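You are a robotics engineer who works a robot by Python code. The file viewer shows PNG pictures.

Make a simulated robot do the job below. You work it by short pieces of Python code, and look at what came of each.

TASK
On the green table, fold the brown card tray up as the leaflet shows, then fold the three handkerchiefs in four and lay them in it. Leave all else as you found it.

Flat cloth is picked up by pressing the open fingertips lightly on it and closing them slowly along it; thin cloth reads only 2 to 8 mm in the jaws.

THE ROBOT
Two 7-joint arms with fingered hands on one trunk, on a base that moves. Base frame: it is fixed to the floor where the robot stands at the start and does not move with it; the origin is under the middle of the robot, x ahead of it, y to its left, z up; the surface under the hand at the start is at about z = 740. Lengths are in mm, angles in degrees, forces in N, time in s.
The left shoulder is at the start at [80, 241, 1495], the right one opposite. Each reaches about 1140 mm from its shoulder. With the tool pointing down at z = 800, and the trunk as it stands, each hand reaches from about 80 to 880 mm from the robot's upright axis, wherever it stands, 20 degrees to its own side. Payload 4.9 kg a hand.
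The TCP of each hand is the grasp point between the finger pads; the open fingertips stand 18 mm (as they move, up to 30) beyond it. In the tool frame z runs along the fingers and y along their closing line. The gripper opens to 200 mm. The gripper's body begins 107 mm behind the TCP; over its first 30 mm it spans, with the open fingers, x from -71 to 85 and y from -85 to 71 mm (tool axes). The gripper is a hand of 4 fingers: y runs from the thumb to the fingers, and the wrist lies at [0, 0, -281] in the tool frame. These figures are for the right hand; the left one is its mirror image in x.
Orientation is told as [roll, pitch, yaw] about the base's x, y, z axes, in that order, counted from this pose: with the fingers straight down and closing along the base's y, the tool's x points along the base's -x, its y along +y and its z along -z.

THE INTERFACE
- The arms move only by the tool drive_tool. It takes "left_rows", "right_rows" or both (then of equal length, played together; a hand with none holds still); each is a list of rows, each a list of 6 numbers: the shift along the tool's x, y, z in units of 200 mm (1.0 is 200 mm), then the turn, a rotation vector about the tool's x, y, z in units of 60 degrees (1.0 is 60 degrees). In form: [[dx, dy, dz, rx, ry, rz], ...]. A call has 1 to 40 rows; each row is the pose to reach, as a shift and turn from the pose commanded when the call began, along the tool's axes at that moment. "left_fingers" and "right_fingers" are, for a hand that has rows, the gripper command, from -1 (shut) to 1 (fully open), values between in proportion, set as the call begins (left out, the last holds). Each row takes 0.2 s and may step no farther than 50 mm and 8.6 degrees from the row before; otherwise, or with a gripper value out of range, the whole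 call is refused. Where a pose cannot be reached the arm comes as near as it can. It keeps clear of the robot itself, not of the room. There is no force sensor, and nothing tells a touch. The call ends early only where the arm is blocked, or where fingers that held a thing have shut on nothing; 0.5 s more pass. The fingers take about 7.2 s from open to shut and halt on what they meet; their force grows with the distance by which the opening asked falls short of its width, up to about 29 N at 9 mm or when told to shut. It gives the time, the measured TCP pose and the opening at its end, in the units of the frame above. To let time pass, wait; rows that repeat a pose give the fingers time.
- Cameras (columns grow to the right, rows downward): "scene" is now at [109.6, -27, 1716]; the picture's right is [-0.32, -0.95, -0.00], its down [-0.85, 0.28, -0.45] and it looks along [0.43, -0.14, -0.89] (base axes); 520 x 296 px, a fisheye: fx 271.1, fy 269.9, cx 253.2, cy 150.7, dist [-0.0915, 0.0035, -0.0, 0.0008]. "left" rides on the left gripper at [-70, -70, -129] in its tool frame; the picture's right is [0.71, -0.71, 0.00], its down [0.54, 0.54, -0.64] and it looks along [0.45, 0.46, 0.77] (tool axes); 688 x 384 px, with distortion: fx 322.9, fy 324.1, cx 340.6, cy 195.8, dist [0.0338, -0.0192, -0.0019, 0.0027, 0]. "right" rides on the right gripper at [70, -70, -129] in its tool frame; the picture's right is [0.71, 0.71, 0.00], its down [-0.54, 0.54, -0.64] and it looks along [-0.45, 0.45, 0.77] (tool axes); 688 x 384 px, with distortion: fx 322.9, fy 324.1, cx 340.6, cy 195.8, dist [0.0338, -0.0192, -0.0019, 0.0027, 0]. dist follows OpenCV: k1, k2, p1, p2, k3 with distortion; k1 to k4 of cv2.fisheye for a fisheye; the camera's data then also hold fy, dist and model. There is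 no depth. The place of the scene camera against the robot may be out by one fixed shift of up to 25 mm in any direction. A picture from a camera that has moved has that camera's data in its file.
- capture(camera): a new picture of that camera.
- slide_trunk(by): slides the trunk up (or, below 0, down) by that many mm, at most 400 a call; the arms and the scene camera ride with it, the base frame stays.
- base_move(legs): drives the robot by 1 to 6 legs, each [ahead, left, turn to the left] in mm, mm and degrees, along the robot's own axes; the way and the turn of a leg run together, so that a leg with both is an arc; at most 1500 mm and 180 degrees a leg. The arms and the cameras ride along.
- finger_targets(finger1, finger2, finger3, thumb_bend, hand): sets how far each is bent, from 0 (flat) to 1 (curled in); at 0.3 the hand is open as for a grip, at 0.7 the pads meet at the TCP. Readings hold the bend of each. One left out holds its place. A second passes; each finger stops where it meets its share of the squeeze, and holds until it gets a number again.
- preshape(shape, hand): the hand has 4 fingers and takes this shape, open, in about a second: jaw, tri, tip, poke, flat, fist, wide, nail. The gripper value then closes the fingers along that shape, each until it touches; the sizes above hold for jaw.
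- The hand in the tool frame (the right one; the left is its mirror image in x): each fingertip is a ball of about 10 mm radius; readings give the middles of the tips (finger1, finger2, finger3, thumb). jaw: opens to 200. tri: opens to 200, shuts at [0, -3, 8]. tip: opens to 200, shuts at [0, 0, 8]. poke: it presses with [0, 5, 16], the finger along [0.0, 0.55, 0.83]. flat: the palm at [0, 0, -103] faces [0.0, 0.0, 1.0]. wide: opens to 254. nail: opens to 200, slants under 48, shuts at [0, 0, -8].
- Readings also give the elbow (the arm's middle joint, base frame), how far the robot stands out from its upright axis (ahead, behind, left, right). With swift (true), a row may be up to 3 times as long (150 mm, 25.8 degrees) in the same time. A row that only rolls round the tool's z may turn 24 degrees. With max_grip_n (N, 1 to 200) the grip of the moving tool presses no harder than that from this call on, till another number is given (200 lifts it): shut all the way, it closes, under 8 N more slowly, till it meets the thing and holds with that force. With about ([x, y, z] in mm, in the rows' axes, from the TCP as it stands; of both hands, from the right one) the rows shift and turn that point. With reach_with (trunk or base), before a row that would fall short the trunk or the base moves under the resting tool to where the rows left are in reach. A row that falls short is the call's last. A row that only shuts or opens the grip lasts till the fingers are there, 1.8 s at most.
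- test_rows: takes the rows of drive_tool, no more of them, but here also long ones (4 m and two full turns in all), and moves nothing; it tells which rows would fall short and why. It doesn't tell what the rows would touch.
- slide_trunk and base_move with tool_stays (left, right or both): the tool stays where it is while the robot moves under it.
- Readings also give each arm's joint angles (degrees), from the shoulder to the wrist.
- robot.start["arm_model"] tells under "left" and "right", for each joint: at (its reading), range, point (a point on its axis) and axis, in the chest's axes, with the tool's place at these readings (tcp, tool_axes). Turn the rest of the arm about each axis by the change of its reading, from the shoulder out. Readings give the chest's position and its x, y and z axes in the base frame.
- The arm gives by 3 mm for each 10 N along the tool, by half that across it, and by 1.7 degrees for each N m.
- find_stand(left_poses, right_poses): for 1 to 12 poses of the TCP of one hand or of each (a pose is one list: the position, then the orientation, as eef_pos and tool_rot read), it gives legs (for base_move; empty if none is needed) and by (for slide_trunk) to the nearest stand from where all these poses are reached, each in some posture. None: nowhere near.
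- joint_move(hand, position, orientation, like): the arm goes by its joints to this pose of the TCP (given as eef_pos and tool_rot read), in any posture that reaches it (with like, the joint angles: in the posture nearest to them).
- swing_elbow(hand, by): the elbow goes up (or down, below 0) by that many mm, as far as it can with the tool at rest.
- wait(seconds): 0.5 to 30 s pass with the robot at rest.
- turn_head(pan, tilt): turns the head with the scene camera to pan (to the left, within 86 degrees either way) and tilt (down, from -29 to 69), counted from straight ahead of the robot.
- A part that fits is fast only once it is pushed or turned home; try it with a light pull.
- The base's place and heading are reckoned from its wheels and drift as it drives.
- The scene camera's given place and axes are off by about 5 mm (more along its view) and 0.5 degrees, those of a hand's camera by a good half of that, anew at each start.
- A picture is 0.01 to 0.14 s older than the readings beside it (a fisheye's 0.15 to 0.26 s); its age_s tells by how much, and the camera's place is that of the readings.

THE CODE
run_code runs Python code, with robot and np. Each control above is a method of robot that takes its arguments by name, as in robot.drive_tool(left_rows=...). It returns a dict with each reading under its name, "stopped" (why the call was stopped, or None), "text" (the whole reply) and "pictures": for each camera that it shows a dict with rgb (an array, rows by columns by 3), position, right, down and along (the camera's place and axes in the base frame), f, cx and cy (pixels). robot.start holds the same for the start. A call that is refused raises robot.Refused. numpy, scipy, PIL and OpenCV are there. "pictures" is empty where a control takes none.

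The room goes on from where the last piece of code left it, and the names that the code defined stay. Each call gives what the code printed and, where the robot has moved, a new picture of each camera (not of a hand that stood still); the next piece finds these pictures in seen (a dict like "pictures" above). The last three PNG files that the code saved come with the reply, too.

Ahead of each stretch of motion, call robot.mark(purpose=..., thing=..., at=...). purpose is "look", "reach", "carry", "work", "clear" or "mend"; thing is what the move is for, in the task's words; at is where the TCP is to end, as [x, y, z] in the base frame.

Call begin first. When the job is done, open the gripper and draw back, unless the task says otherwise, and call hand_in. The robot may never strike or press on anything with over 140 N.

Request:
begin()

```text
The code runs in /workdir/runs/start0.
time: 0.0
left_eef_pos: [668.3, 233.2, 947.4]
left_tool_rot: [0.0, 0.1, 0.0]
left_width: 200.0
left_shape: jaw
left_bend: [0.3, 0.3, 0.3, 0.3]
left_fingertips: [[-109.8, -0.1, 9.5], [0.0, 110.6, 7.9], [109.1, -0.1, 8.4], [-0.4, -109.8, 7.9]]
left_joint angles: [-51.5, 47.7, 83.4, 95.4, -47.9, -98.4, 51.9]
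left_elbow: [320.0, 5.0, 1197.0]
right_eef_pos: [649.3, -337.8, 886.7]
right_tool_rot: [0.1, 0.1, -0.1]
right_width: 200.0
right_shape: jaw
right_bend: [0.3, 0.3, 0.3, 0.3]
right_fingertips: [[108.6, -0.3, 7.6], [-0.4, 108.4, 7.9], [-108.6, 0.3, 8.5], [0.0, -109.6, 7.9]]
right_joint angles: [61.2, 38.6, -80.4, 91.9, 38.3, -97.3, -67.5]
right_elbow: [253.0, -471.0, 1149.0]
trunk travel left (down, up): [-512.0, 328.0]
robot x, y, heading: [-0.7, 0.6, -0.0]
stands out: [790.0, 300.0, 350.0, 560.0]
chest position: [6.4, -2.4, 1494.4]
chest axes: [[1.0, -0.0001, -0.0043], [0.0001, 1.0, 0.0016], [0.0043, -0.0016, 1.0]]
head pan, tilt: [-18.5, 62.9]
at 0 s; pictures: scene, right, left
```

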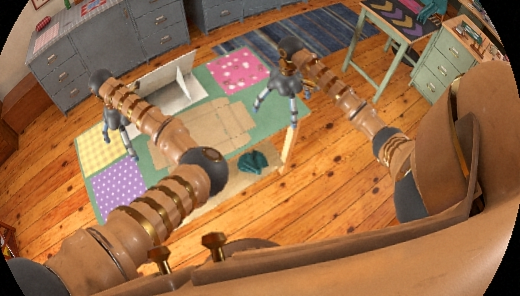

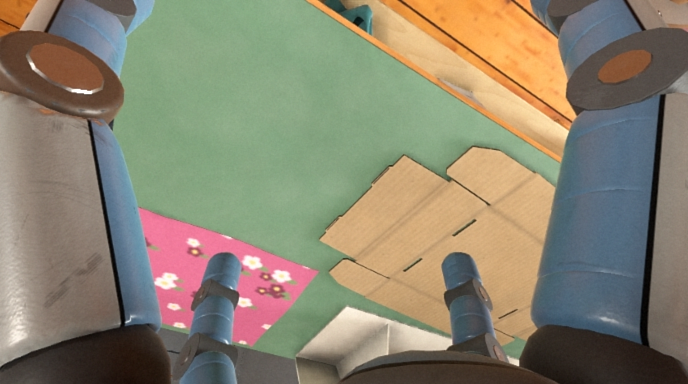

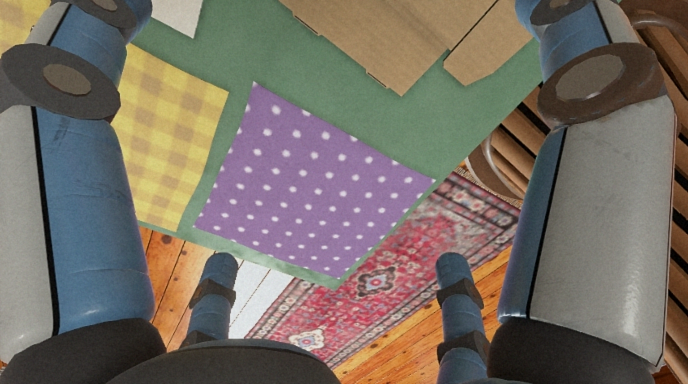

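```python
import cv2, json
from PIL import Image
s=robot.start
for k,v in s.items():
    if k!='pictures': print(k, v if k!='text' else '')
for k,p in s['pictures'].items():
    print(k,{a:b for a,b in p.items() if a!='rgb'})
im=s['pictures']['scene']['rgb']
Image.fromarray(im).resize((1560,888),Image.LANCZOS).save('scene0.png')
print([m for m in dir(robot) if not m.startswith('_')])
```

```text
stopped None
text 
time 0.0
left_eef_pos [668.3, 233.2, 947.4]
left_tool_rot [0.0, 0.1, 0.0]
left_width 200.0
left_shape jaw
left_bend [0.3, 0.3, 0.3, 0.3]
left_fingertips [[-109.8, -0.1, 9.5], [0.0, 110.6, 7.9], [109.1, -0.1, 8.4], [-0.4, -109.8, 7.9]]
left_joint angles [-51.5, 47.7, 83.4, 95.4, -47.9, -98.4, 51.9]
left_elbow [320.0, 5.0, 1197.0]
right_eef_pos [649.3, -337.8, 886.7]
right_tool_rot [0.1, 0.1, -0.1]
right_width 200.0
right_shape jaw
right_bend [0.3, 0.3, 0.3, 0.3]
right_fingertips [[108.6, -0.3, 7.6], [-0.4, 108.4, 7.9], [-108.6, 0.3, 8.5], [0.0, -109.6, 7.9]]
right_joint angles [61.2, 38.6, -80.4, 91.9, 38.3, -97.3, -67.5]
right_elbow [253.0, -471.0, 1149.0]
trunk travel left (down, up) [-512.0, 328.0]
robot x, y, heading [-0.7, 0.6, -0.0]
stands out [790.0, 300.0, 350.0, 560.0]
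chest position [6.4, -2.4, 1494.4]
chest axes [[1.0, -0.0001, -0.0043], [0.0001, 1.0, 0.0016], [0.0043, -0.0016, 1.0]]
head pan, tilt [-18.5, 62.9]
arm_model {'left': {'at': [-51.51, 47.72, 83.43, 95.4, -47.86, -98.44, 51.93], 'range': [[-107.0, 107.0], [-66.0, 124.0], [-147.0, 147.0], [2.0, 147.0], [-164.0, 164.0], [-115.0, 115.0], [-172.0, 172.0]], 'point': [[73.1, 243.5, 110.4], [73.6, 243.4, 0.1], [135.8, 165.5, -89.8], [315.0, 7.0, -295.9], [440.0, 65.9, -303.3], [658.4, 237.2, -261.2], [658.8, 237.0, -331.2]], 'axis': [[-0.0043, 0.0016, 1.0], [-0.7827, -0.6224, -0.0023], [-0.4633, 0.5802, 0.6699], [0.3233, -0.5932, 0.7373], [-0.7778, -0.6103, -0.15], [0.6165, -0.7873, 0.0062], [-0.0064, 0.0029, 1.0]], 'slides': [False, False, False, False, False, False, False], 'tcp': [660.2, 236.4, -541.9], 'tool_axes': [[-1.0, 0.0002, -0.0064], [0.0002, 1.0, -0.0029], [0.0064, -0.0029, -1.0]]}, 'right': {'at': [61.17, 38.62, -80.42, 91.89, 38.28, -97.33, -67.47], 'range': [[-107.0, 107.0], [-66.0, 124.0], [-147.0, 147.0], [2.0, 147.0], [-164.0, 164.0], [-115.0, 115.0], [-172.0, 172.0]], 'point': [[73.1, -238.3, 111.2], [73.6, -238.5, 0.9], [114.4, -312.1, -103.7], [248.0, -468.7, -343.1], [382.8, -440.7, -357.6], [639.8, -334.2, -320.3], [640.3, -334.3, -390.3]], 'axis': [[0.0043, -0.0016, -1.0], [-0.8761, -0.4822, -0.003], [0.3043, -0.5481, -0.7791], [0.223, -0.7542, 0.6177], [0.9156, 0.3795, 0.1329], [0.3823, -0.924, 0.0048], [0.0069, -0.0023, -1.0]], 'slides': [False, False, False, False, False, False, False], 'tcp': [641.8, -334.8, -601.0], 'tool_axes': [[-1.0, 0.0009, -0.0069], [0.0009, 1.0, -0.0023], [0.0069, -0.0023, -1.0]]}}
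scene {'position': array([ 109.6,  -27. , 1716. ]), 'right': array([-3.177e-01, -9.482e-01, -2.000e-04]), 'down': array([-0.846 ,  0.2835, -0.4516]), 'along': array([ 0.4282, -0.1433, -0.8922]), 'f': 271.1, 'cx': 253.2, 'cy': 150.7, 'fy': 269.9, 'dist': array([-0.0915,  0.0035, -0.    ,  0.0008]), 'model': 'fisheye', 'age_s': 0.227}
right {'position': array([ 579.1, -407.2, 1016.1]), 'right': array([-0.7069,  0.7073,  0.0016]), 'down': array([0.5427, 0.5408, 0.6426]), 'along': array([ 0.4537,  0.4551, -0.7662]), 'f': 322.9, 'cx': 340.6, 'cy': 195.8, 'fy': 324.1, 'dist': array([ 0.0338, -0.0192, -0.0019,  0.0027,  0.    ]), 'model': 'radial', 'age_s': 0.025}
left {'position': array([ 738.1,  164.4, 1075.8]), 'right': array([-0.7068, -0.7074,  0.0012]), 'down': array([-0.5406,  0.5412,  0.644 ]), 'along': array([-0.4562,  0.4546, -0.765 ]), 'f': 322.9, 'cx': 340.6, 'cy': 195.8, 'fy': 324.1, 'dist': array([ 0.0338, -0.0192, -0.0019,  0.0027,  0.    ]), 'model': 'radial', 'age_s': 0.017}
['Refused', 'start']
at 0 s; pictures: scene0.png
```

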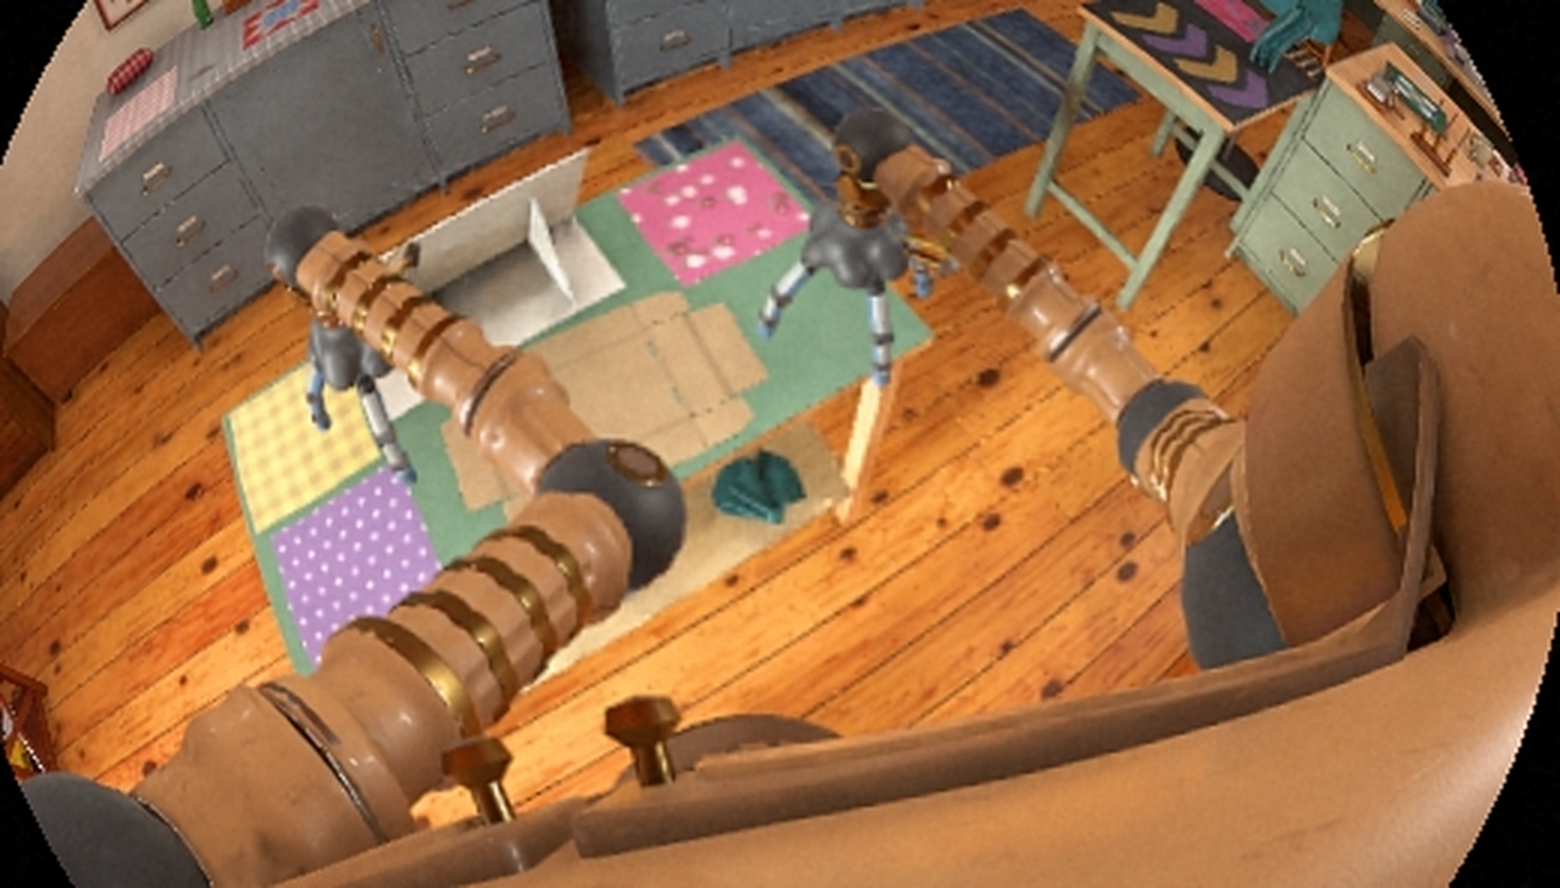

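```python
from scipy.spatial.transform import Rotation as Rot
def proj(p, P):
    P=np.asarray(P,float); d=P-p['position']
    x=d@p['right']; y=d@p['down']; z=d@p['along']
    k=p['dist']
    if p['model']=='fisheye':
        r=np.hypot(x,y); th=np.arctan2(r,z)
        td=th*(1+k[0]*th**2+k[1]*th**4+k[2]*th**6+k[3]*th**8)
        sc=td/np.maximum(r,1e-9)
        u=p['f']*x*sc+p['cx']; v=p['fy']*y*sc+p['cy']
        ok=th<1.5
    else:
        ok=z>1
        z=np.where(ok,z,1)
        a=x/z;b=y/z;r2=a*a+b*b
        ok=ok&(r2<2.2)
        rad=1+k[0]*r2+k[1]*r2**2+k[4]*r2**3
        xa=a*rad+2*k[2]*a*b+k[3]*(r2+2*a*a); ya=b*rad+k[2]*(r2+2*b*b)+2*k[3]*a*b
        u=p['f']*xa+p['cx']; v=p['fy']*ya+p['cy']
    u=np.where(ok,u,-1e4); v=np.where(ok,v,-1e4)
    return np.stack([u,v],-1)
def ray(p,u,v):
    K=np.array([[p['f'],0,p['cx']],[0,p['fy'],p['cy']],[0,0,1.]])
    pt=np.array([[[u,v]]],float)
    if p['model']=='fisheye': a=cv2.fisheye.undistortPoints(pt,K,np.array(p['dist'],float))[0,0]
    else: a=cv2.undistortPointsIter(pt,K,np.array(p['dist'],float),None,None,(3,50,1e-9))[0,0]
    d=a[0]*p['right']+a[1]*p['down']+p['along']
    return d/np.linalg.norm(d)
def hit(p,u,v,z=740):
    d=ray(p,u,v); t=(z-p['position'][2])/d[2]
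    return p['position']+t*d
def tri(obs):
    A=np.zeros((3,3));b=np.zeros(3)
    for p,u,v in obs:
        d=ray(p,u,v);M=np.eye(3)-np.outer(d,d);A+=M;b+=M@p['position']
    X=np.linalg.solve(A,b)
    return X,[float(np.linalg.norm(np.cross(X-p['position'],ray(p,u,v)))) for p,u,v in obs]
def ortho(p,x0,x1,y0,y1,z=740,s=1.0,grid=50,name=None):
    # image: up = +x, left = +y
    H=int((x1-x0)*s);W=int((y1-y0)*s)
    X=x1-(np.arange(H)+.5)/s;Y=y1-(np.arange(W)+.5)/s
    P=np.stack(np.broadcast_arrays(X[:,None],Y[None,:],np.full((1,1),float(z))),-1)
    uv=proj(p,P).astype(np.float32)
    o=cv2.remap(np.ascontiguousarray(p['rgb']),uv[...,0],uv[...,1],cv2.INTER_CUBIC)
    if grid:
        g=o.copy()
        for x in range(int(np.ceil(x0/grid)*grid),int(x1)+1,grid):
            r=int((x1-x)*s);cv2.line(g,(0,r),(W,r),(255,255,255),1)
        for y in range(int(np.ceil(y0/grid)*grid),int(y1)+1,grid):
            c=int((y1-y)*s);cv2.line(g,(c,0),(c,H),(255,255,255),1)
        o=cv2.addWeighted(o,.75,g,.25,0)
        for x in range(int(np.ceil(x0/grid)*grid),int(x1)+1,grid):
            cv2.putText(o,str(x),(2,int((x1-x)*s)-2),0,.4,(0,0,255),1)
        for y in range(int(np.ceil(y0/grid)*grid),int(y1)+1,grid):
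            cv2.putText(o,str(y),(int((y1-y)*s)+2,12),0,.4,(0,0,255),1)
    if name: Image.fromarray(o).save(name)
    return o
def zoom(p,u0,v0,u1,v1,s=4,name='z.png'):
    im=p['rgb'][v0:v1,u0:u1]
    o=cv2.resize(im,None,fx=s,fy=s,interpolation=cv2.INTER_CUBIC)
    if name: Image.fromarray(o).save(name)
    return o
P0=s['pictures']
ortho(P0['scene'],250,1100,-700,700,s=1,name='o1.png')
ortho(P0['right'],250,1100,-700,300,s=1.2,name='o2.png')
ortho(P0['left'],250,1100,-200,700,s=1.2,name='o3.png')
```

```text
at 0 s; pictures: o1.png, o2.png, o3.png
```

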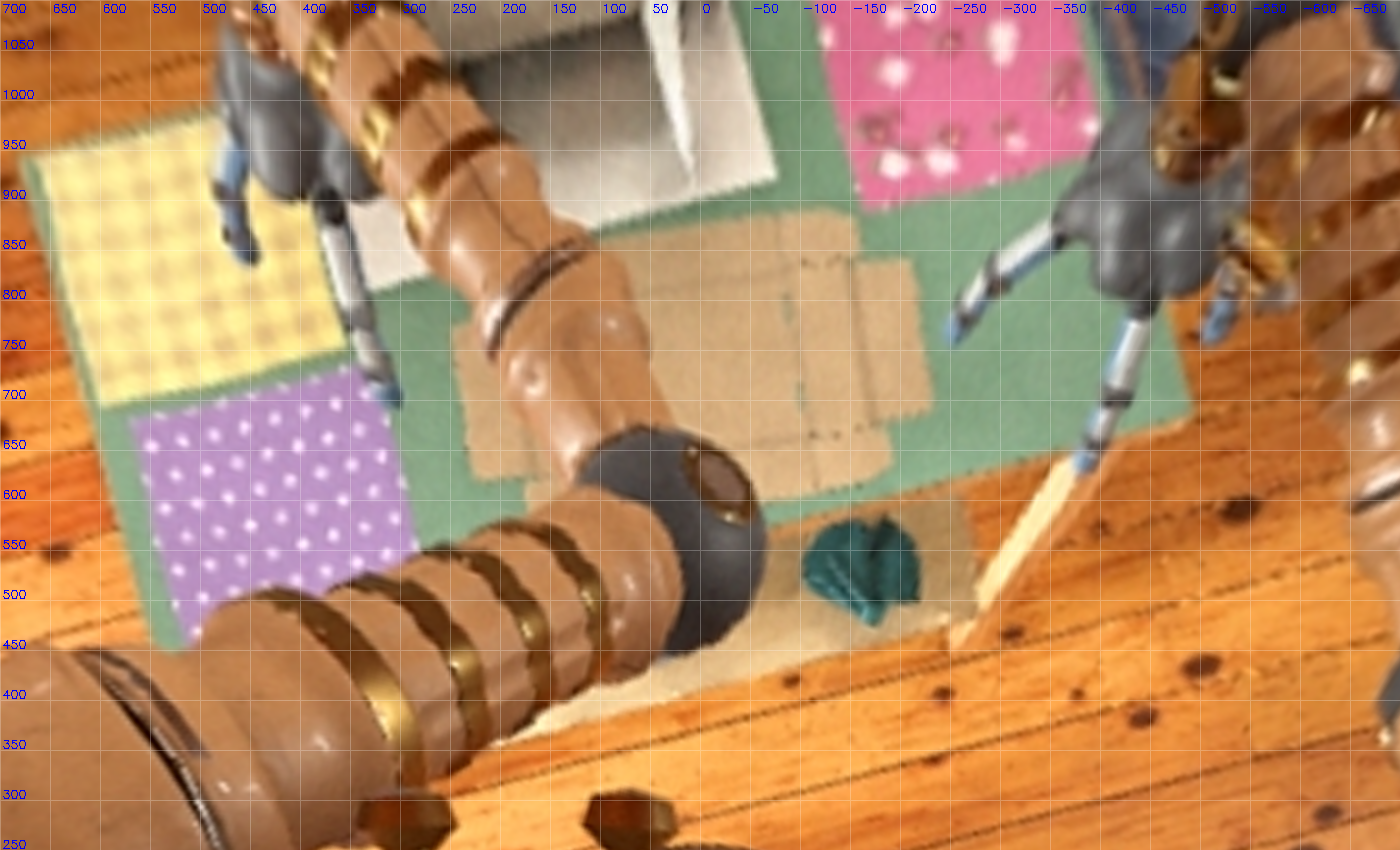

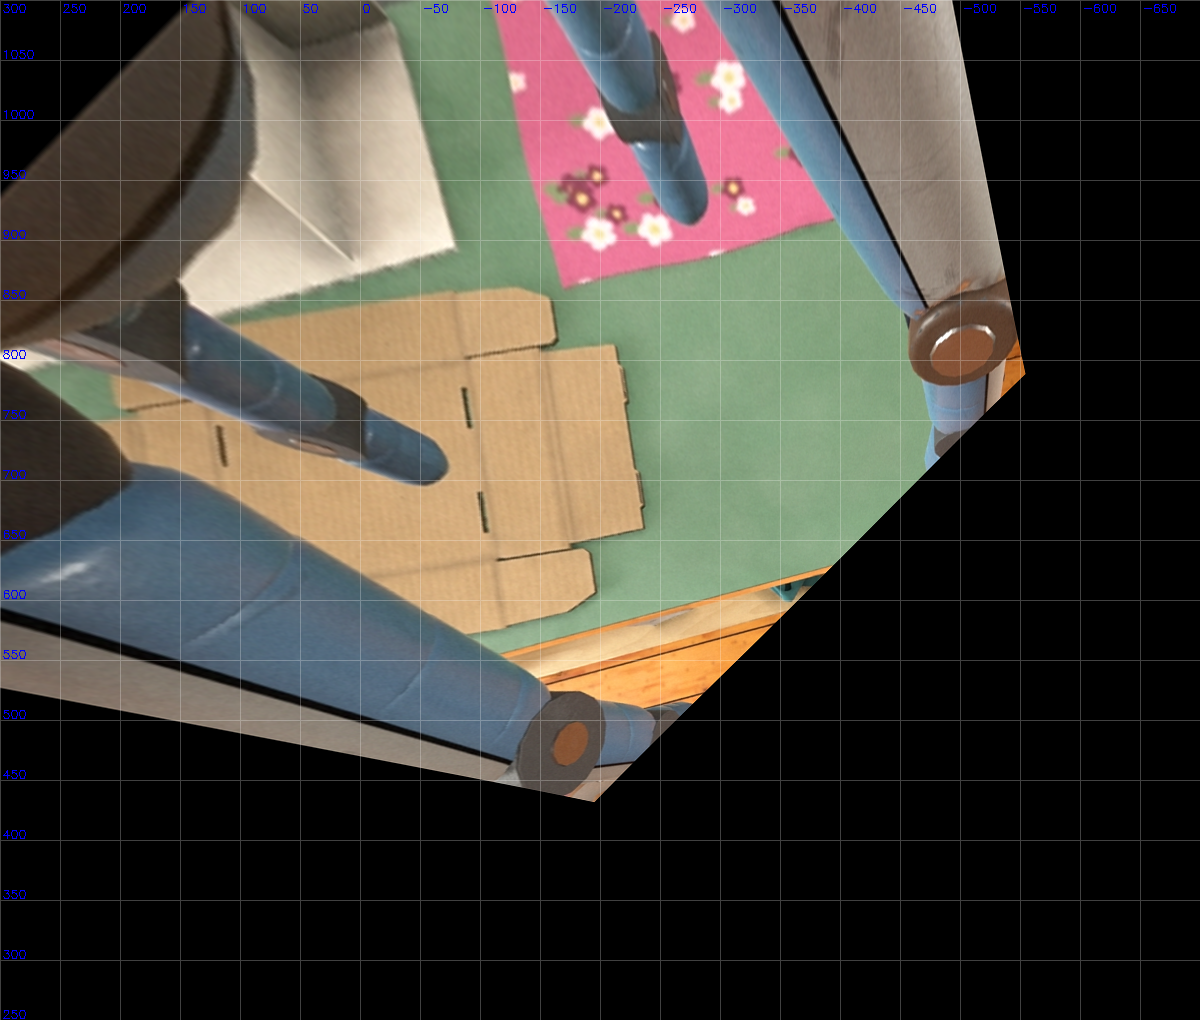

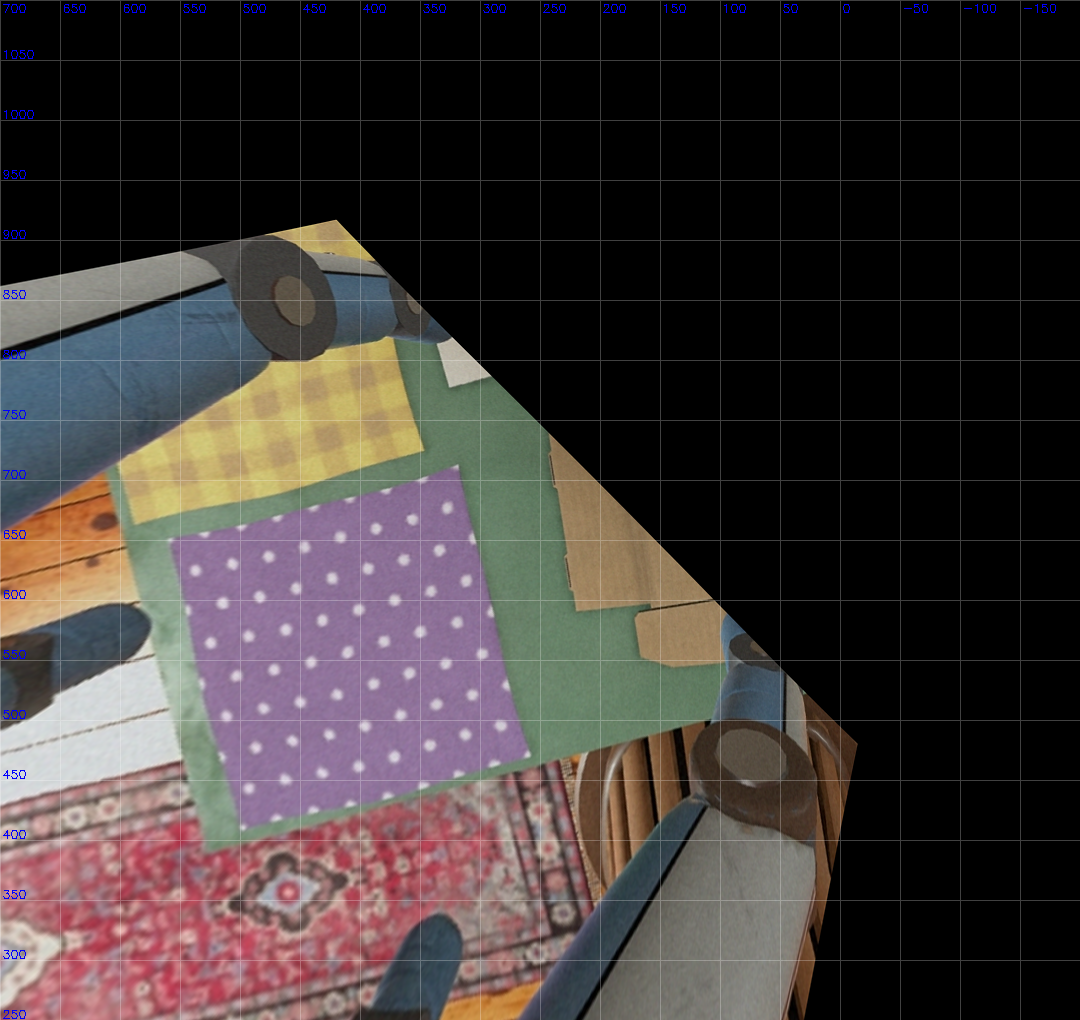

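```python
ims=[robot.capture(camera='scene') for i in range(6)]
print(ims[0].keys())
def avgcap(cam,n=6):
    L=[robot.capture(camera=cam)['pictures'][cam] for i in range(n)]
    p=dict(L[-1]); p['rgb']=np.clip(np.mean([l['rgb'].astype(float) for l in L],0),0,255).astype(np.uint8)
    return p
p=avgcap('scene')
zoom(p,100,30,240,150,10,'z1.png')
zoom(avgcap('right'),250,270,450,384,6,'z2.png')
```

```text
dict_keys(['stopped', 'text', 'taken', 'pictures'])
at 0 s; pictures: z1.png, z2.png
```

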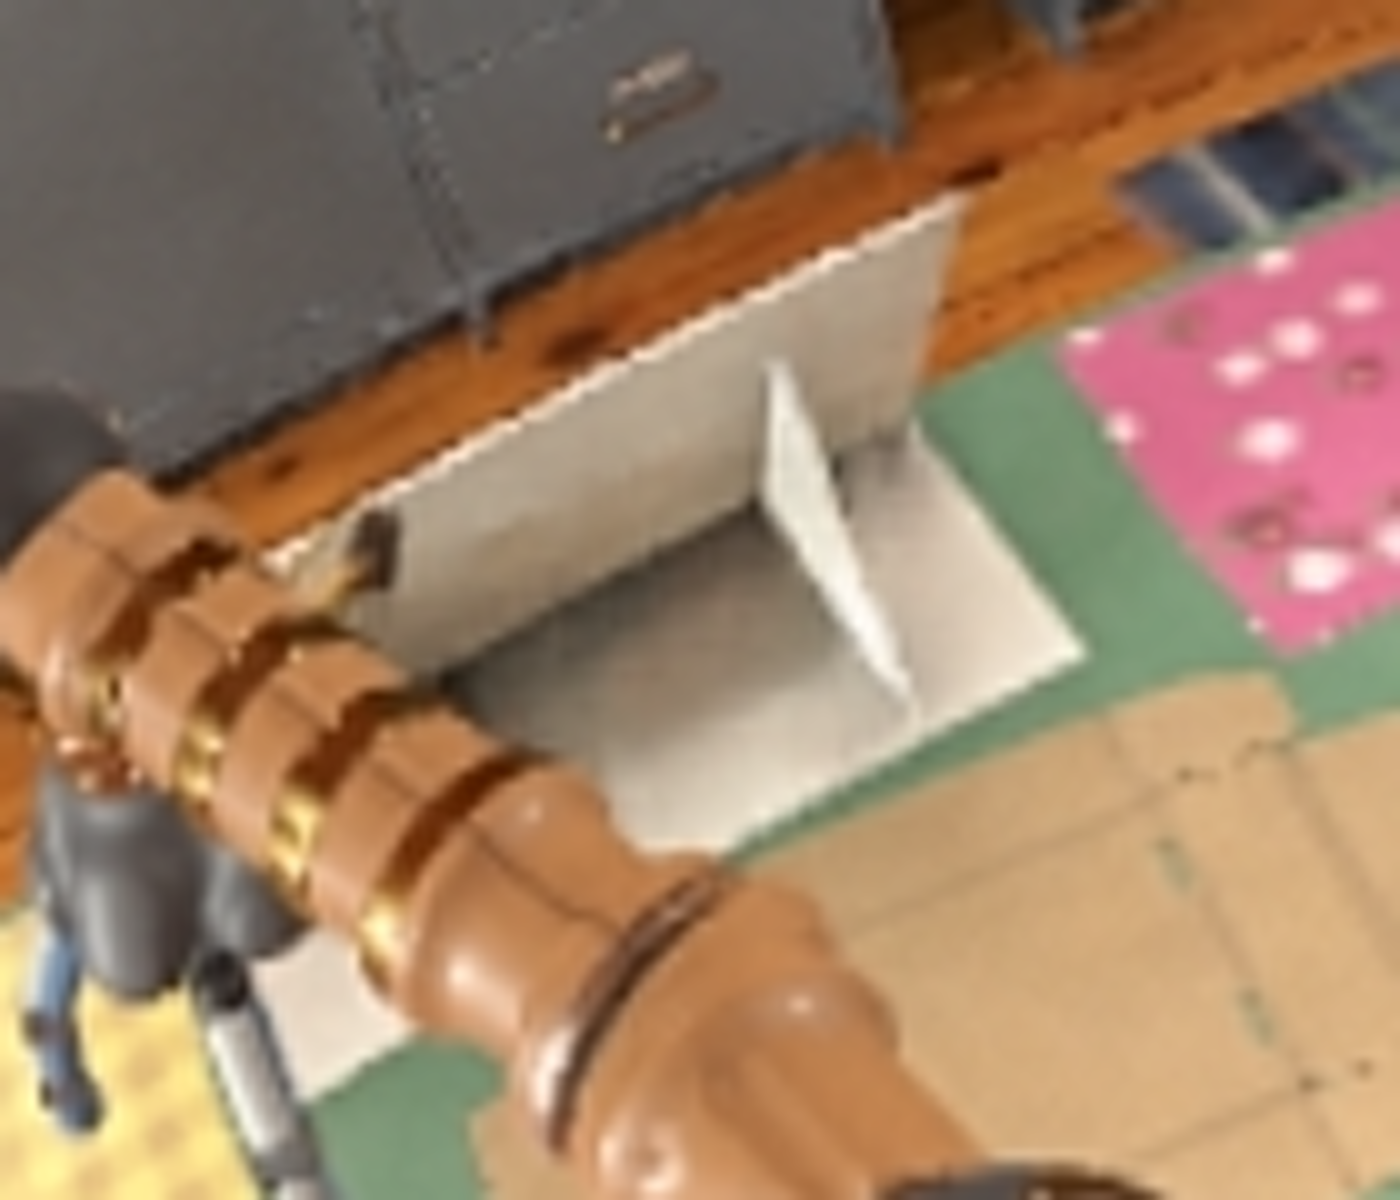

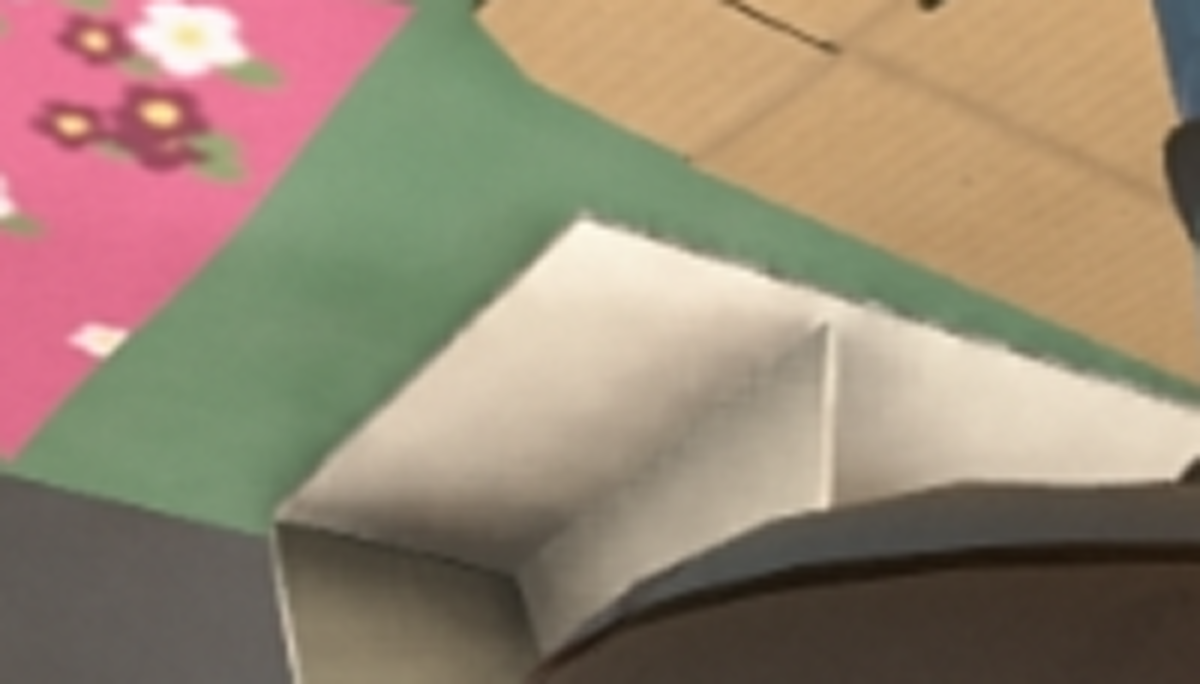

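```python
AM=s['arm_model']
def fk(hand,q,all=False):
    m=AM[hand]; R=np.eye(3); t=np.zeros(3); pts=[]
    for i in range(7):
        a=np.array(m['axis'][i]);a/=np.linalg.norm(a);p=np.array(m['point'][i])
        pts.append(R@p+t)
        Ri=Rot.from_rotvec(a*np.radians(q[i]-m['at'][i])).as_matrix()
        t=R@(p-Ri@p)+t; R=R@Ri
    tcp=R@np.array(m['tcp'])+t; A=R@np.array(m['tool_axes']).T
    return (tcp,A,pts) if all else (tcp,A)
R0=np.diag([-1.,1,-1])
def rpy2R(r): return Rot.from_euler('xyz',r,degrees=True).as_matrix()@R0
def R2rpy(R): return Rot.from_matrix(R@R0.T).as_euler('xyz',degrees=True)
for uv in [(247,238),(230,241),(270,243)]:
    print([hit(P0['scene'],*uv,z).round() for z in (200,300,400)])
for uv in [(470,165),(485,140),(500,190)]:
    print([hit(P0['left'],*uv,z).round() for z in (0,100,200,300,400)])
zoom(P0['left'],420,0,688,260,4,'z1.png')
zoom(P0['scene'],150,200,330,296,6,'z2.png')
# table corners
print(hit(P0['left'],335,288),hit(P0['right'],310,0),hit(P0['right'],560,156))
for uv in [(196,49),(191,69),(126,86)]:
    print(ray(P0['scene'],*uv), hit(P0['scene'],*uv))
```

```text
[array([326., -63., 200.]), array([312., -60., 300.]), array([297., -58., 400.])]
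[array([338.,  34., 200.]), array([323.,  30., 300.]), array([308.,  26., 400.])]
[array([ 256., -175.,  200.]), array([ 247., -165.,  300.]), array([ 237., -155.,  400.])]
[array([-157.,  324.,    0.]), array([-73., 310., 100.]), array([ 10., 295., 200.]), array([ 93., 280., 300.]), array([176., 265., 400.])]
[array([-95., 226.,   0.]), array([-18., 220., 100.]), array([ 60., 214., 200.]), array([137., 208., 300.]), array([215., 203., 400.])]
[array([-361.,  303.,    0.]), array([-258.,  290.,  100.]), array([-156.,  277.,  200.]), array([-54., 264., 300.]), array([ 48., 251., 400.])]
[393.36984958 522.61493587 740.        ] [ 626.37595375 -391.46385312  740.        ] [ 551.71241057 -124.46174587  740.        ]
[ 0.76770398 -0.03780199 -0.63968869] [1280.91832349  -84.67608793  740.        ]
[ 0.72218379 -0.00254895 -0.69169652] [1128.61826191  -30.59662175  740.        ]
[ 0.71108066  0.24575625 -0.6587626 ] [1163.11264294  337.10400994  740.        ]
at 0 s; pictures: z1.png, z2.png
```

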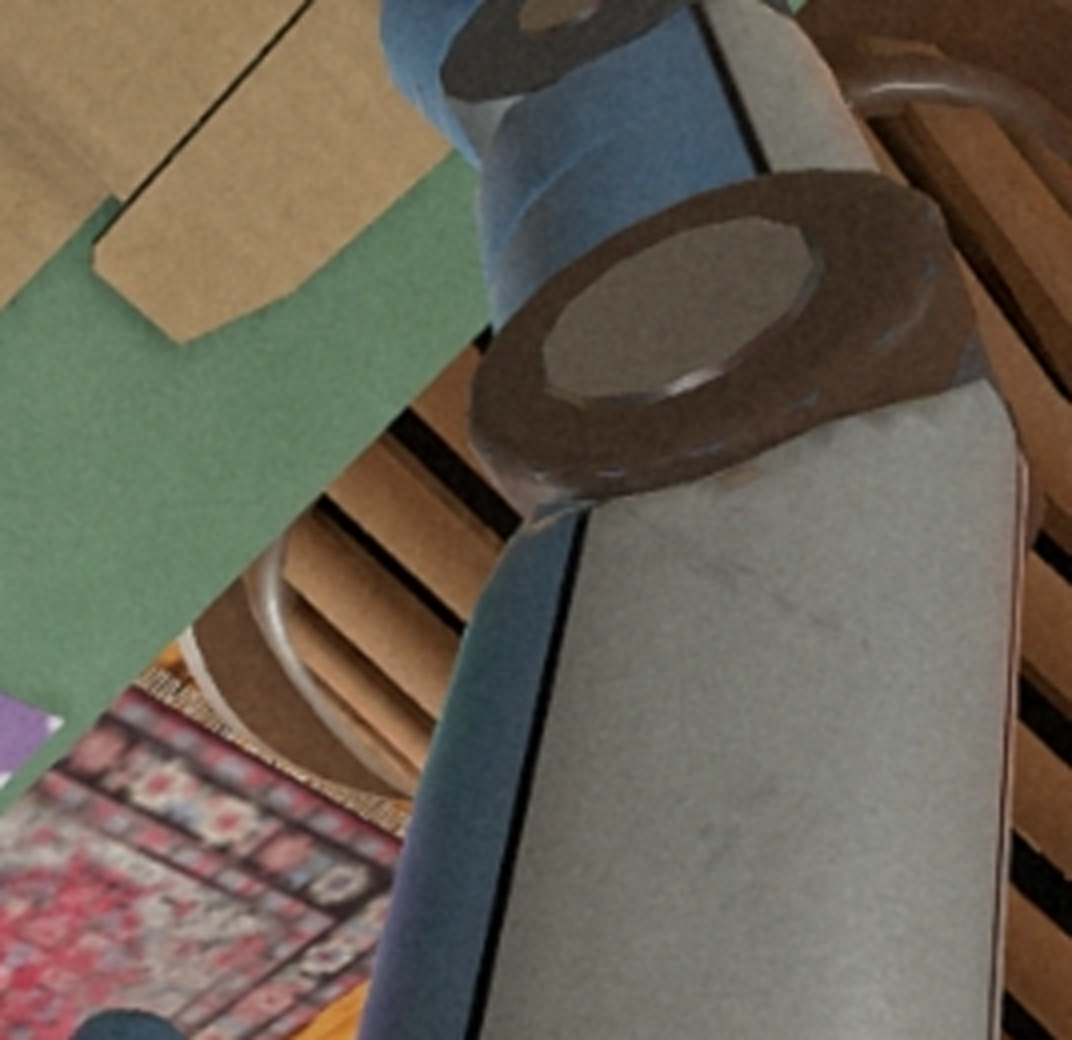

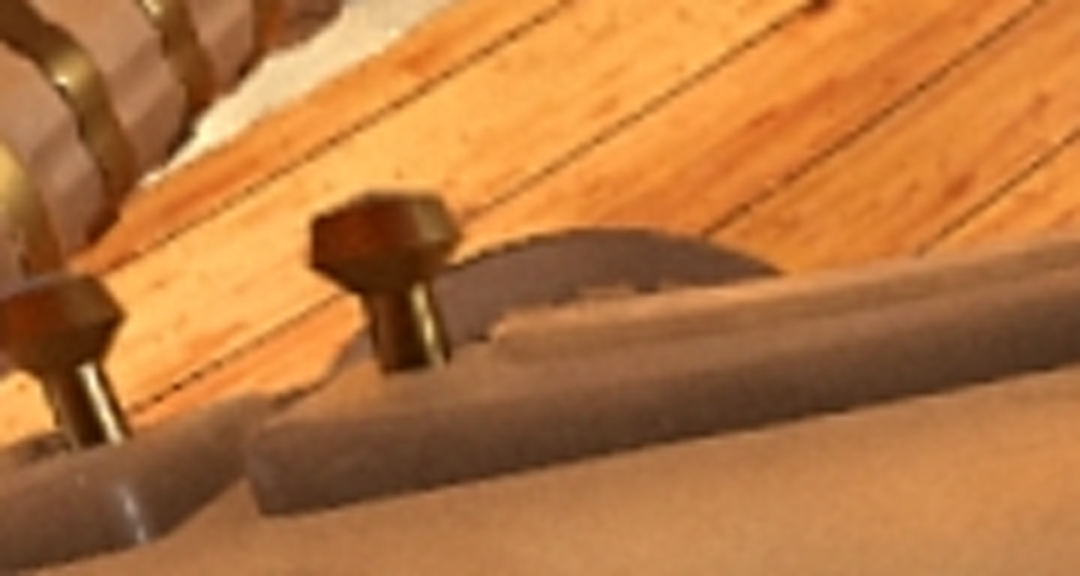

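```python
from scipy.optimize import least_squares
def chest(st): return np.array(st['chest position']),np.array(st['chest axes']).T
def fkw(hand,q,st,all=False):
    c,C=chest(st); tcp,A,pts=fk(hand,q,True)
    return (c+C@tcp,C@A,[c+C@p for p in pts]) if all else (c+C@tcp,C@A)
def ik(hand,pos,R,st,q0,w=0.02):
    lo,hi=np.array(AM[hand]['range']).T
    def f(q):
        p,A=fkw(hand,q,st)
        return np.r_[p-pos,Rot.from_matrix(A@R.T).as_rotvec()*300,w*(q-q0)]
    r=least_squares(f,np.clip(q0,lo+2.1,hi-2.1),bounds=(lo+2,hi-2))
    return r.x,np.linalg.norm(r.fun[:6])
q0=np.array(s['left_joint angles'])
print(fkw('left',q0,s))
for seed in ([30,60,-60,50,30,-90,0],[10,60,-20,50,10,-90,-40],[40,70,-80,50,30,-90,0]):
    q,e=ik('left',np.array([850,75,1120.]),rpy2R([0,0,50]),s,np.array(seed,float))
    print(q.round(),e,fkw('left',q,s,True)[2][3].round())
    for t in np.linspace(0,1,7):
        p,A,pts=fkw('left',q0+(q-q0)*t,s,True); print('   ',p.round(),R2rpy(A).round(),pts[3].round())
```

```text
(array([664.37400161, 235.25055655, 950.08642254]), array([[-1.00002668e+00,  8.84651885e-04,  2.30952409e-03],
       [ 9.10531257e-04,  1.00000509e+00,  1.87365932e-04],
       [-2.30892677e-03,  1.88573367e-04, -1.00003253e+00]]))
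[-11.  82. -46.   4.  46. -91. 154.] 50.54736819247429 [ 513.  128. 1461.]
    [664. 235. 950.] [ 0. -0. -0.] [ 320.    5. 1197.]
    [ 822.   60. 1060.] [-11. -13.  -3.] [ 369.    6. 1244.]
    [ 881.  -94. 1162.] [-18. -18.  -5.] [ 412.   16. 1292.]
    [ 880. -187. 1204.] [-20. -14.  -5.] [ 448.   34. 1340.]
    [ 868. -193. 1182.] [-16.  -4.   2.] [ 476.   60. 1385.]
    [ 871. -103. 1136.] [-5.  4. 21.] [ 498.   91. 1425.]
    [ 886.   67. 1116.] [ 6.  3. 50.] [ 513.  128. 1461.]
[  18.   88. -100.   65.   90.  -79. -170.] 22.852779301620398 [ 518.  338. 1471.]
    [664. 235. 950.] [ 0. -0. -0.] [ 320.    5. 1197.]
    [ 881.  110. 1199.] [ 21. -26. -61.] [ 391.   23. 1254.]
    [ 939.  -35. 1441.] [  54.   -1. -119.] [ 448.   60. 1312.]
    [ 898. -172. 1540.] [  43.   44. -166.] [ 489.  110. 1363.]
    [ 855. -235. 1463.] [-16.  44. 112.] [ 515.  174. 1406.]
    [ 848. -155. 1287.] [-22.  12.  75.] [ 526.  250. 1440.]
    [ 838.   72. 1121.] [-2. -2. 53.] [ 518.  338. 1471.]
[-11.  82. -56.   4.  56. -91. 154.] 50.54698261444461 [ 512.  125. 1457.]
    [664. 235. 950.] [ 0. -0. -0.] [ 320.    5. 1197.]
    [ 828.   46. 1072.] [-11. -15.  -4.] [ 370.    5. 1245.]
    [ 879. -120. 1180.] [-19. -20.  -8.] [ 412.   14. 1294.]
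    [ 867. -219. 1215.] [-21. -15.  -8.] [ 447.   32. 1342.]
    [ 851. -219. 1182.] [-16.  -4.  -1.] [ 475.   56. 1386.]
    [ 859. -116. 1130.] [-5.  5. 19.] [ 496.   87. 1424.]
    [ 886.   67. 1116.] [ 6.  3. 50.] [ 512.  125. 1457.]
at 0 s; pictures: none, as the robot has not moved
```

```python
for seed in ([-11,60,0,45,0,-105,152],[0,60,-25,45,25,-105,160],[10,65,-50,45,45,-100,168]):
    q,e=ik('left',np.array([850,75,1120.]),rpy2R([0,0,48]),s,np.array(seed,float))
    print(q.round(),round(e,1),fkw('left',q,s,True)[2][3].round())
    for t in np.linspace(0,1,7):
        p,A,pts=fkw('left',q0+(q-q0)*t,s,True); print('   ',p.round(),R2rpy(A).round(),pts[3].round())
def pose(st,hand): return np.array(st[hand+'_eef_pos'],float),rpy2R(st[hand+'_tool_rot'])
def mkrows(p0,Ra,way):
    return [list(map(float,np.r_[Ra.T@(p-p0)/200, np.degrees(Rot.from_matrix(Ra.T@R).as_rotvec())/60])) for p,R in way]
p0,Ra=pose(s,'left')
print(robot.test_rows(left_rows=mkrows(p0,Ra,[(np.array([680,200,1120.]),rpy2R([0,0,20])),(np.array([850,75,1120.]),rpy2R([0,0,48]))]))['text'])
```

```text
[  -8.   56.   -9.   58.    8. -113.  154.] 0.0 [ 468.  180. 1277.]
    [664. 235. 950.] [ 0. -0. -0.] [ 320.    5. 1197.]
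    [ 761.  182. 1022.] [-6. -8.  8.] [ 356.   26. 1213.]
    [ 825.  132. 1088.] [-11. -10.  15.] [ 388.   50. 1229.]
    [ 860.   89. 1136.] [-14.  -9.  21.] [ 415.   78. 1244.]
    [ 871.   61. 1156.] [-13.  -6.  28.] [ 438.  110. 1257.]
    [ 867.   55. 1149.] [-8. -2. 37.] [ 455.  144. 1268.]
    [ 850.   75. 1120.] [-0. -0. 48.] [ 468.  180. 1277.]
[  -0.   58.  -27.   58.   24. -111.  162.] 0.0 [ 479.  222. 1288.]
    [664. 235. 950.] [ 0. -0. -0.] [ 320.    5. 1197.]
    [ 782.  175. 1044.] [ -7. -11.   8.] [ 363.   29. 1217.]
    [ 854.  117. 1130.] [-14. -15.  15.] [ 399.   59. 1236.]
    [ 886.   66. 1186.] [-18. -14.  21.] [ 429.   94. 1253.]
    [ 891.   35. 1200.] [-17.  -9.  27.] [ 453.  133. 1268.]
    [ 877.   36. 1174.] [-11.  -4.  35.] [ 469.  176. 1280.]
    [ 850.   75. 1120.] [ 0.  0. 48.] [ 479.  222. 1288.]
[   8.   63.  -47.   58.   42. -106.  170.] 0.0 [ 492.  266. 1317.]
    [664. 235. 950.] [ 0. -0. -0.] [ 320.    5. 1197.]
    [ 808.  163. 1075.] [ -9. -15.   8.] [ 371.   31. 1224.]
    [ 887.   90. 1191.] [-18. -21.  14.] [ 413.   66. 1249.]
    [ 914.   26. 1259.] [-23. -20.  19.] [ 447.  108. 1272.]
    [ 908.  -10. 1261.] [-22. -14.  24.] [ 471.  155. 1292.]
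    [ 886.    3. 1206.] [-14.  -5.  32.] [ 486.  208. 1306.]
    [ 850.   75. 1120.] [ 0.  0. 48.] [ 492.  266. 1317.]
every row is in reach
left fingertips at the last pose, as now bent (base frame): [[922.0, 158.0, 1113.0], [767.0, 150.0, 1113.0], [775.0, -6.0, 1113.0], [930.0, 2.0, 1113.0]]
at 0 s; pictures: scene
```

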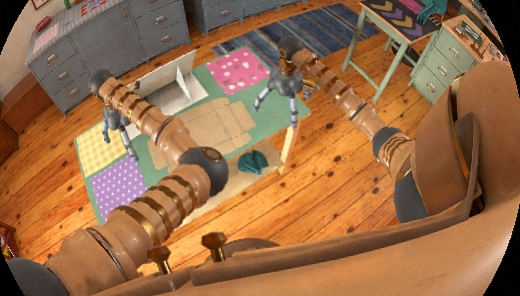

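```python
from scipy.spatial.transform import Slerp
ST=dict(s); CMD={h:pose(s,h) for h in ('left','right')}
LOG=[]
def upd(r):
    for k,v in r.items():
        if k not in('pictures','text'): ST[k]=v
    if r.get('stopped'): print('STOPPED:',r['stopped'])
    return r
def resync(hs=('left','right')):
    for h in hs: CMD[h]=pose(ST,h)
def show(hs=('left','right')):
    for h in hs:
        print(h,ST[h+'_eef_pos'],ST[h+'_tool_rot'],'cmd',CMD[h][0].round(1),'w',ST[h+'_width'],'bend',ST[h+'_bend'],'q',ST[h+'_joint angles'],'elb',ST[h+'_elbow'])
def asR(R): 
    R=np.asarray(R,float); return rpy2R(R) if R.ndim==1 else R
def lerp(a,b,t):
    rv=Rot.from_matrix(b[1]@a[1].T).as_rotvec()
    return a[0]+(b[0]-a[0])*t, Rot.from_rotvec(rv*t).as_matrix()@a[1]
def nsteps(a,b,step,ang):
    return int(max(1,np.ceil(np.linalg.norm(b[0]-a[0])/step-1e-6),np.ceil(np.degrees(Rot.from_matrix(b[1]@a[1].T).magnitude())/ang-1e-6)))
def plan(ways,step=40,ang=8):
    # ways: {hand:[(pos,R[,step]),...]} equal lengths
    out={h:[] for h in ways}; cur={h:CMD[h] for h in ways}
    n=len(next(iter(ways.values())))
    for i in range(n):
        tg={};k=1
        for h in ways:
            w=ways[h][i]
            tg[h]=(np.array(w[0],float) if w[0] is not None else cur[h][0], asR(w[1]) if w[1] is not None else cur[h][1])
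            k=max(k,nsteps(cur[h],tg[h],w[2] if len(w)>2 else step,ang))
        for h in ways:
            out[h]+= [lerp(cur[h],tg[h],(j+1)/k) for j in range(k)]; cur[h]=tg[h]
    return out
def play(seq,fingers=None,**kw):
    n=len(next(iter(seq.values()))); r=None
    for i in range(0,n,40):
        a={}
        for h in seq:
            a[h+'_rows']=mkrows(*CMD[h],seq[h][i:i+40])
            if fingers and h in fingers and i==0: a[h+'_fingers']=float(fingers[h])
        r=upd(robot.drive_tool(**a,**kw)); LOG.append(r['text'])
        if r['stopped']:
            print(r['text']); resync(seq.keys()); return r
        for h in seq: CMD[h]=seq[h][min(i+40,n)-1]
    for h in seq:
        e=np.linalg.norm(np.array(ST[h+'_eef_pos'])-CMD[h][0])
        if e>4: print('OFF',h,round(e,1),r['text'][:300])
    return r
def go(left=None,right=None,step=40,ang=8,fingers=None,**kw):
    ways={h:w for h,w in (('left',left),('right',right)) if w}
    return play(plan(ways,step,ang),fingers,**kw)
def test(left=None,right=None):
    a={}
    for h,w in (('left',left),('right',right)):
        if w: a[h+'_rows']=mkrows(*CMD[h],[(np.array(x[0],float),asR(x[1])) for x in w])
    print(robot.test_rows(**a)['text'])
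def mark(purpose,thing,at): robot.mark(purpose=purpose,thing=thing,at=[float(round(x,1)) for x in at])
def cap(c): return robot.capture(camera=c)['pictures'][c]

mark('look','leaflet',[850,75,1120])
go(left=[([672,225,1040],[0,0,5]),([715,180,1120],[0,0,15])],step=48)
PA=cap('left'); show(['left'])
r=upd(robot.joint_move(hand='left',position=[850,75,1120],orientation=[0,0,48],like=[0,58,-27,58,24,-111,162]))
CMD['left']=(np.array([850,75,1120.]),rpy2R([0,0,48])); show(['left'])
PB=cap('left')
ortho(PB,450,950,-350,400,s=1.8,name='o1.png')
```

```text
left [713.4, 180.5, 1120.3] [0.0, 0.0, 14.8] cmd [ 715.  180. 1120.] w 200.0 bend [0.3, 0.3, 0.3, 0.3] q [-51.0, 69.6, 81.4, 96.3, -70.1, -100.1, 62.9] elb [377.0, -61.0, 1345.0]
left [850.4, 74.3, 1119.4] [-0.1, -0.2, 48.1] cmd [ 850.   75. 1120.] w 200.0 bend [0.3, 0.3, 0.3, 0.3] q [-0.8, 56.5, -23.9, 60.3, 21.3, -112.5, 161.3] elb [474.0, 218.0, 1279.0]
at 7 s; pictures: scene, left, o1.png
```

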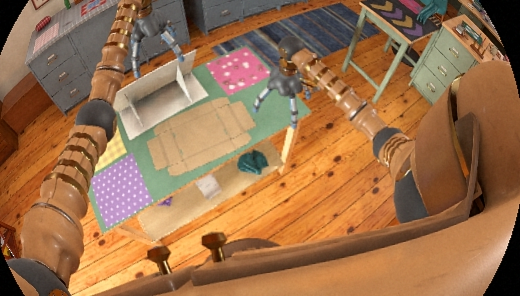

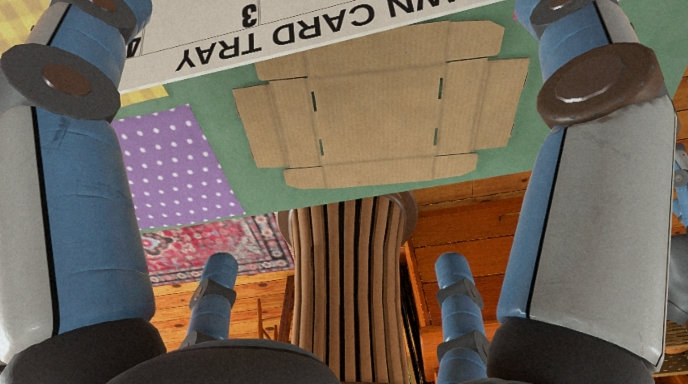

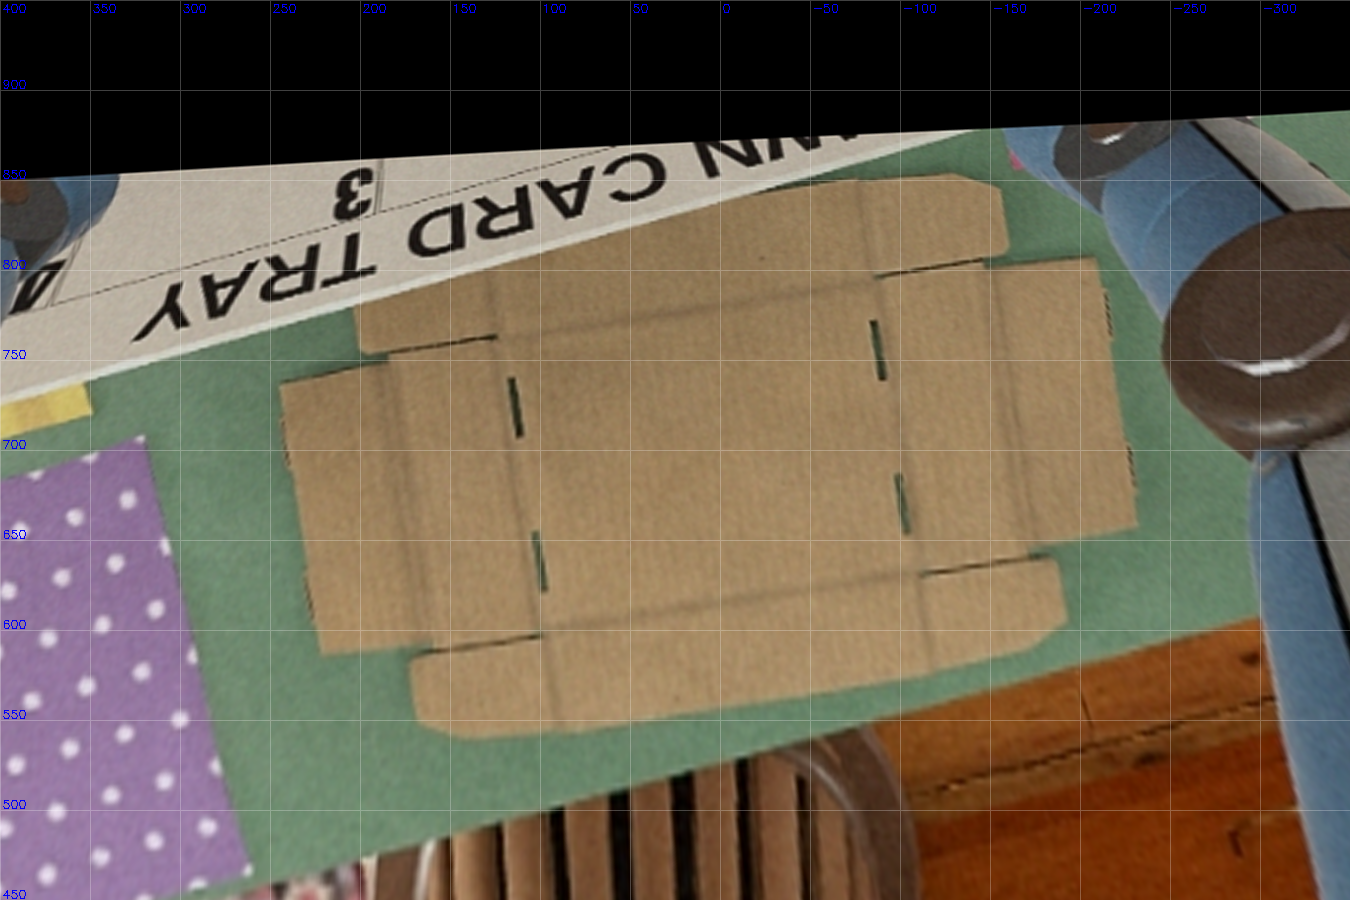

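```python
S1=avgcap('scene'); PB=avgcap('left'); PR0=avgcap('right')
def gz(p,u0,v0,u1,v1,s=4,name='z.png',g=20):
    o=zoom(p,u0,v0,u1,v1,s,None).copy()
    for u in range((u0//g+1)*g,u1,g):
        x=int((u-u0+.5)*s); cv2.line(o,(x,0),(x,8),(255,0,0),1); cv2.putText(o,str(u),(x-12,20),0,.4,(255,0,0),1)
    for v in range((v0//g+1)*g,v1,g):
        y=int((v-v0+.5)*s); cv2.line(o,(0,y),(8,y),(255,0,0),1); cv2.putText(o,str(v),(10,y+4),0,.4,(255,0,0),1)
    Image.fromarray(o).save(name)
gz(PB,220,10,540,200,5,'z1.png')
gz(PR0,300,130,570,360,5,'z2.png')
Image.fromarray(PA['rgb']).resize((1376,768),Image.LANCZOS).save('z3.png')
```

```text
at 7 s; pictures: z1.png, z2.png, z3.png
```

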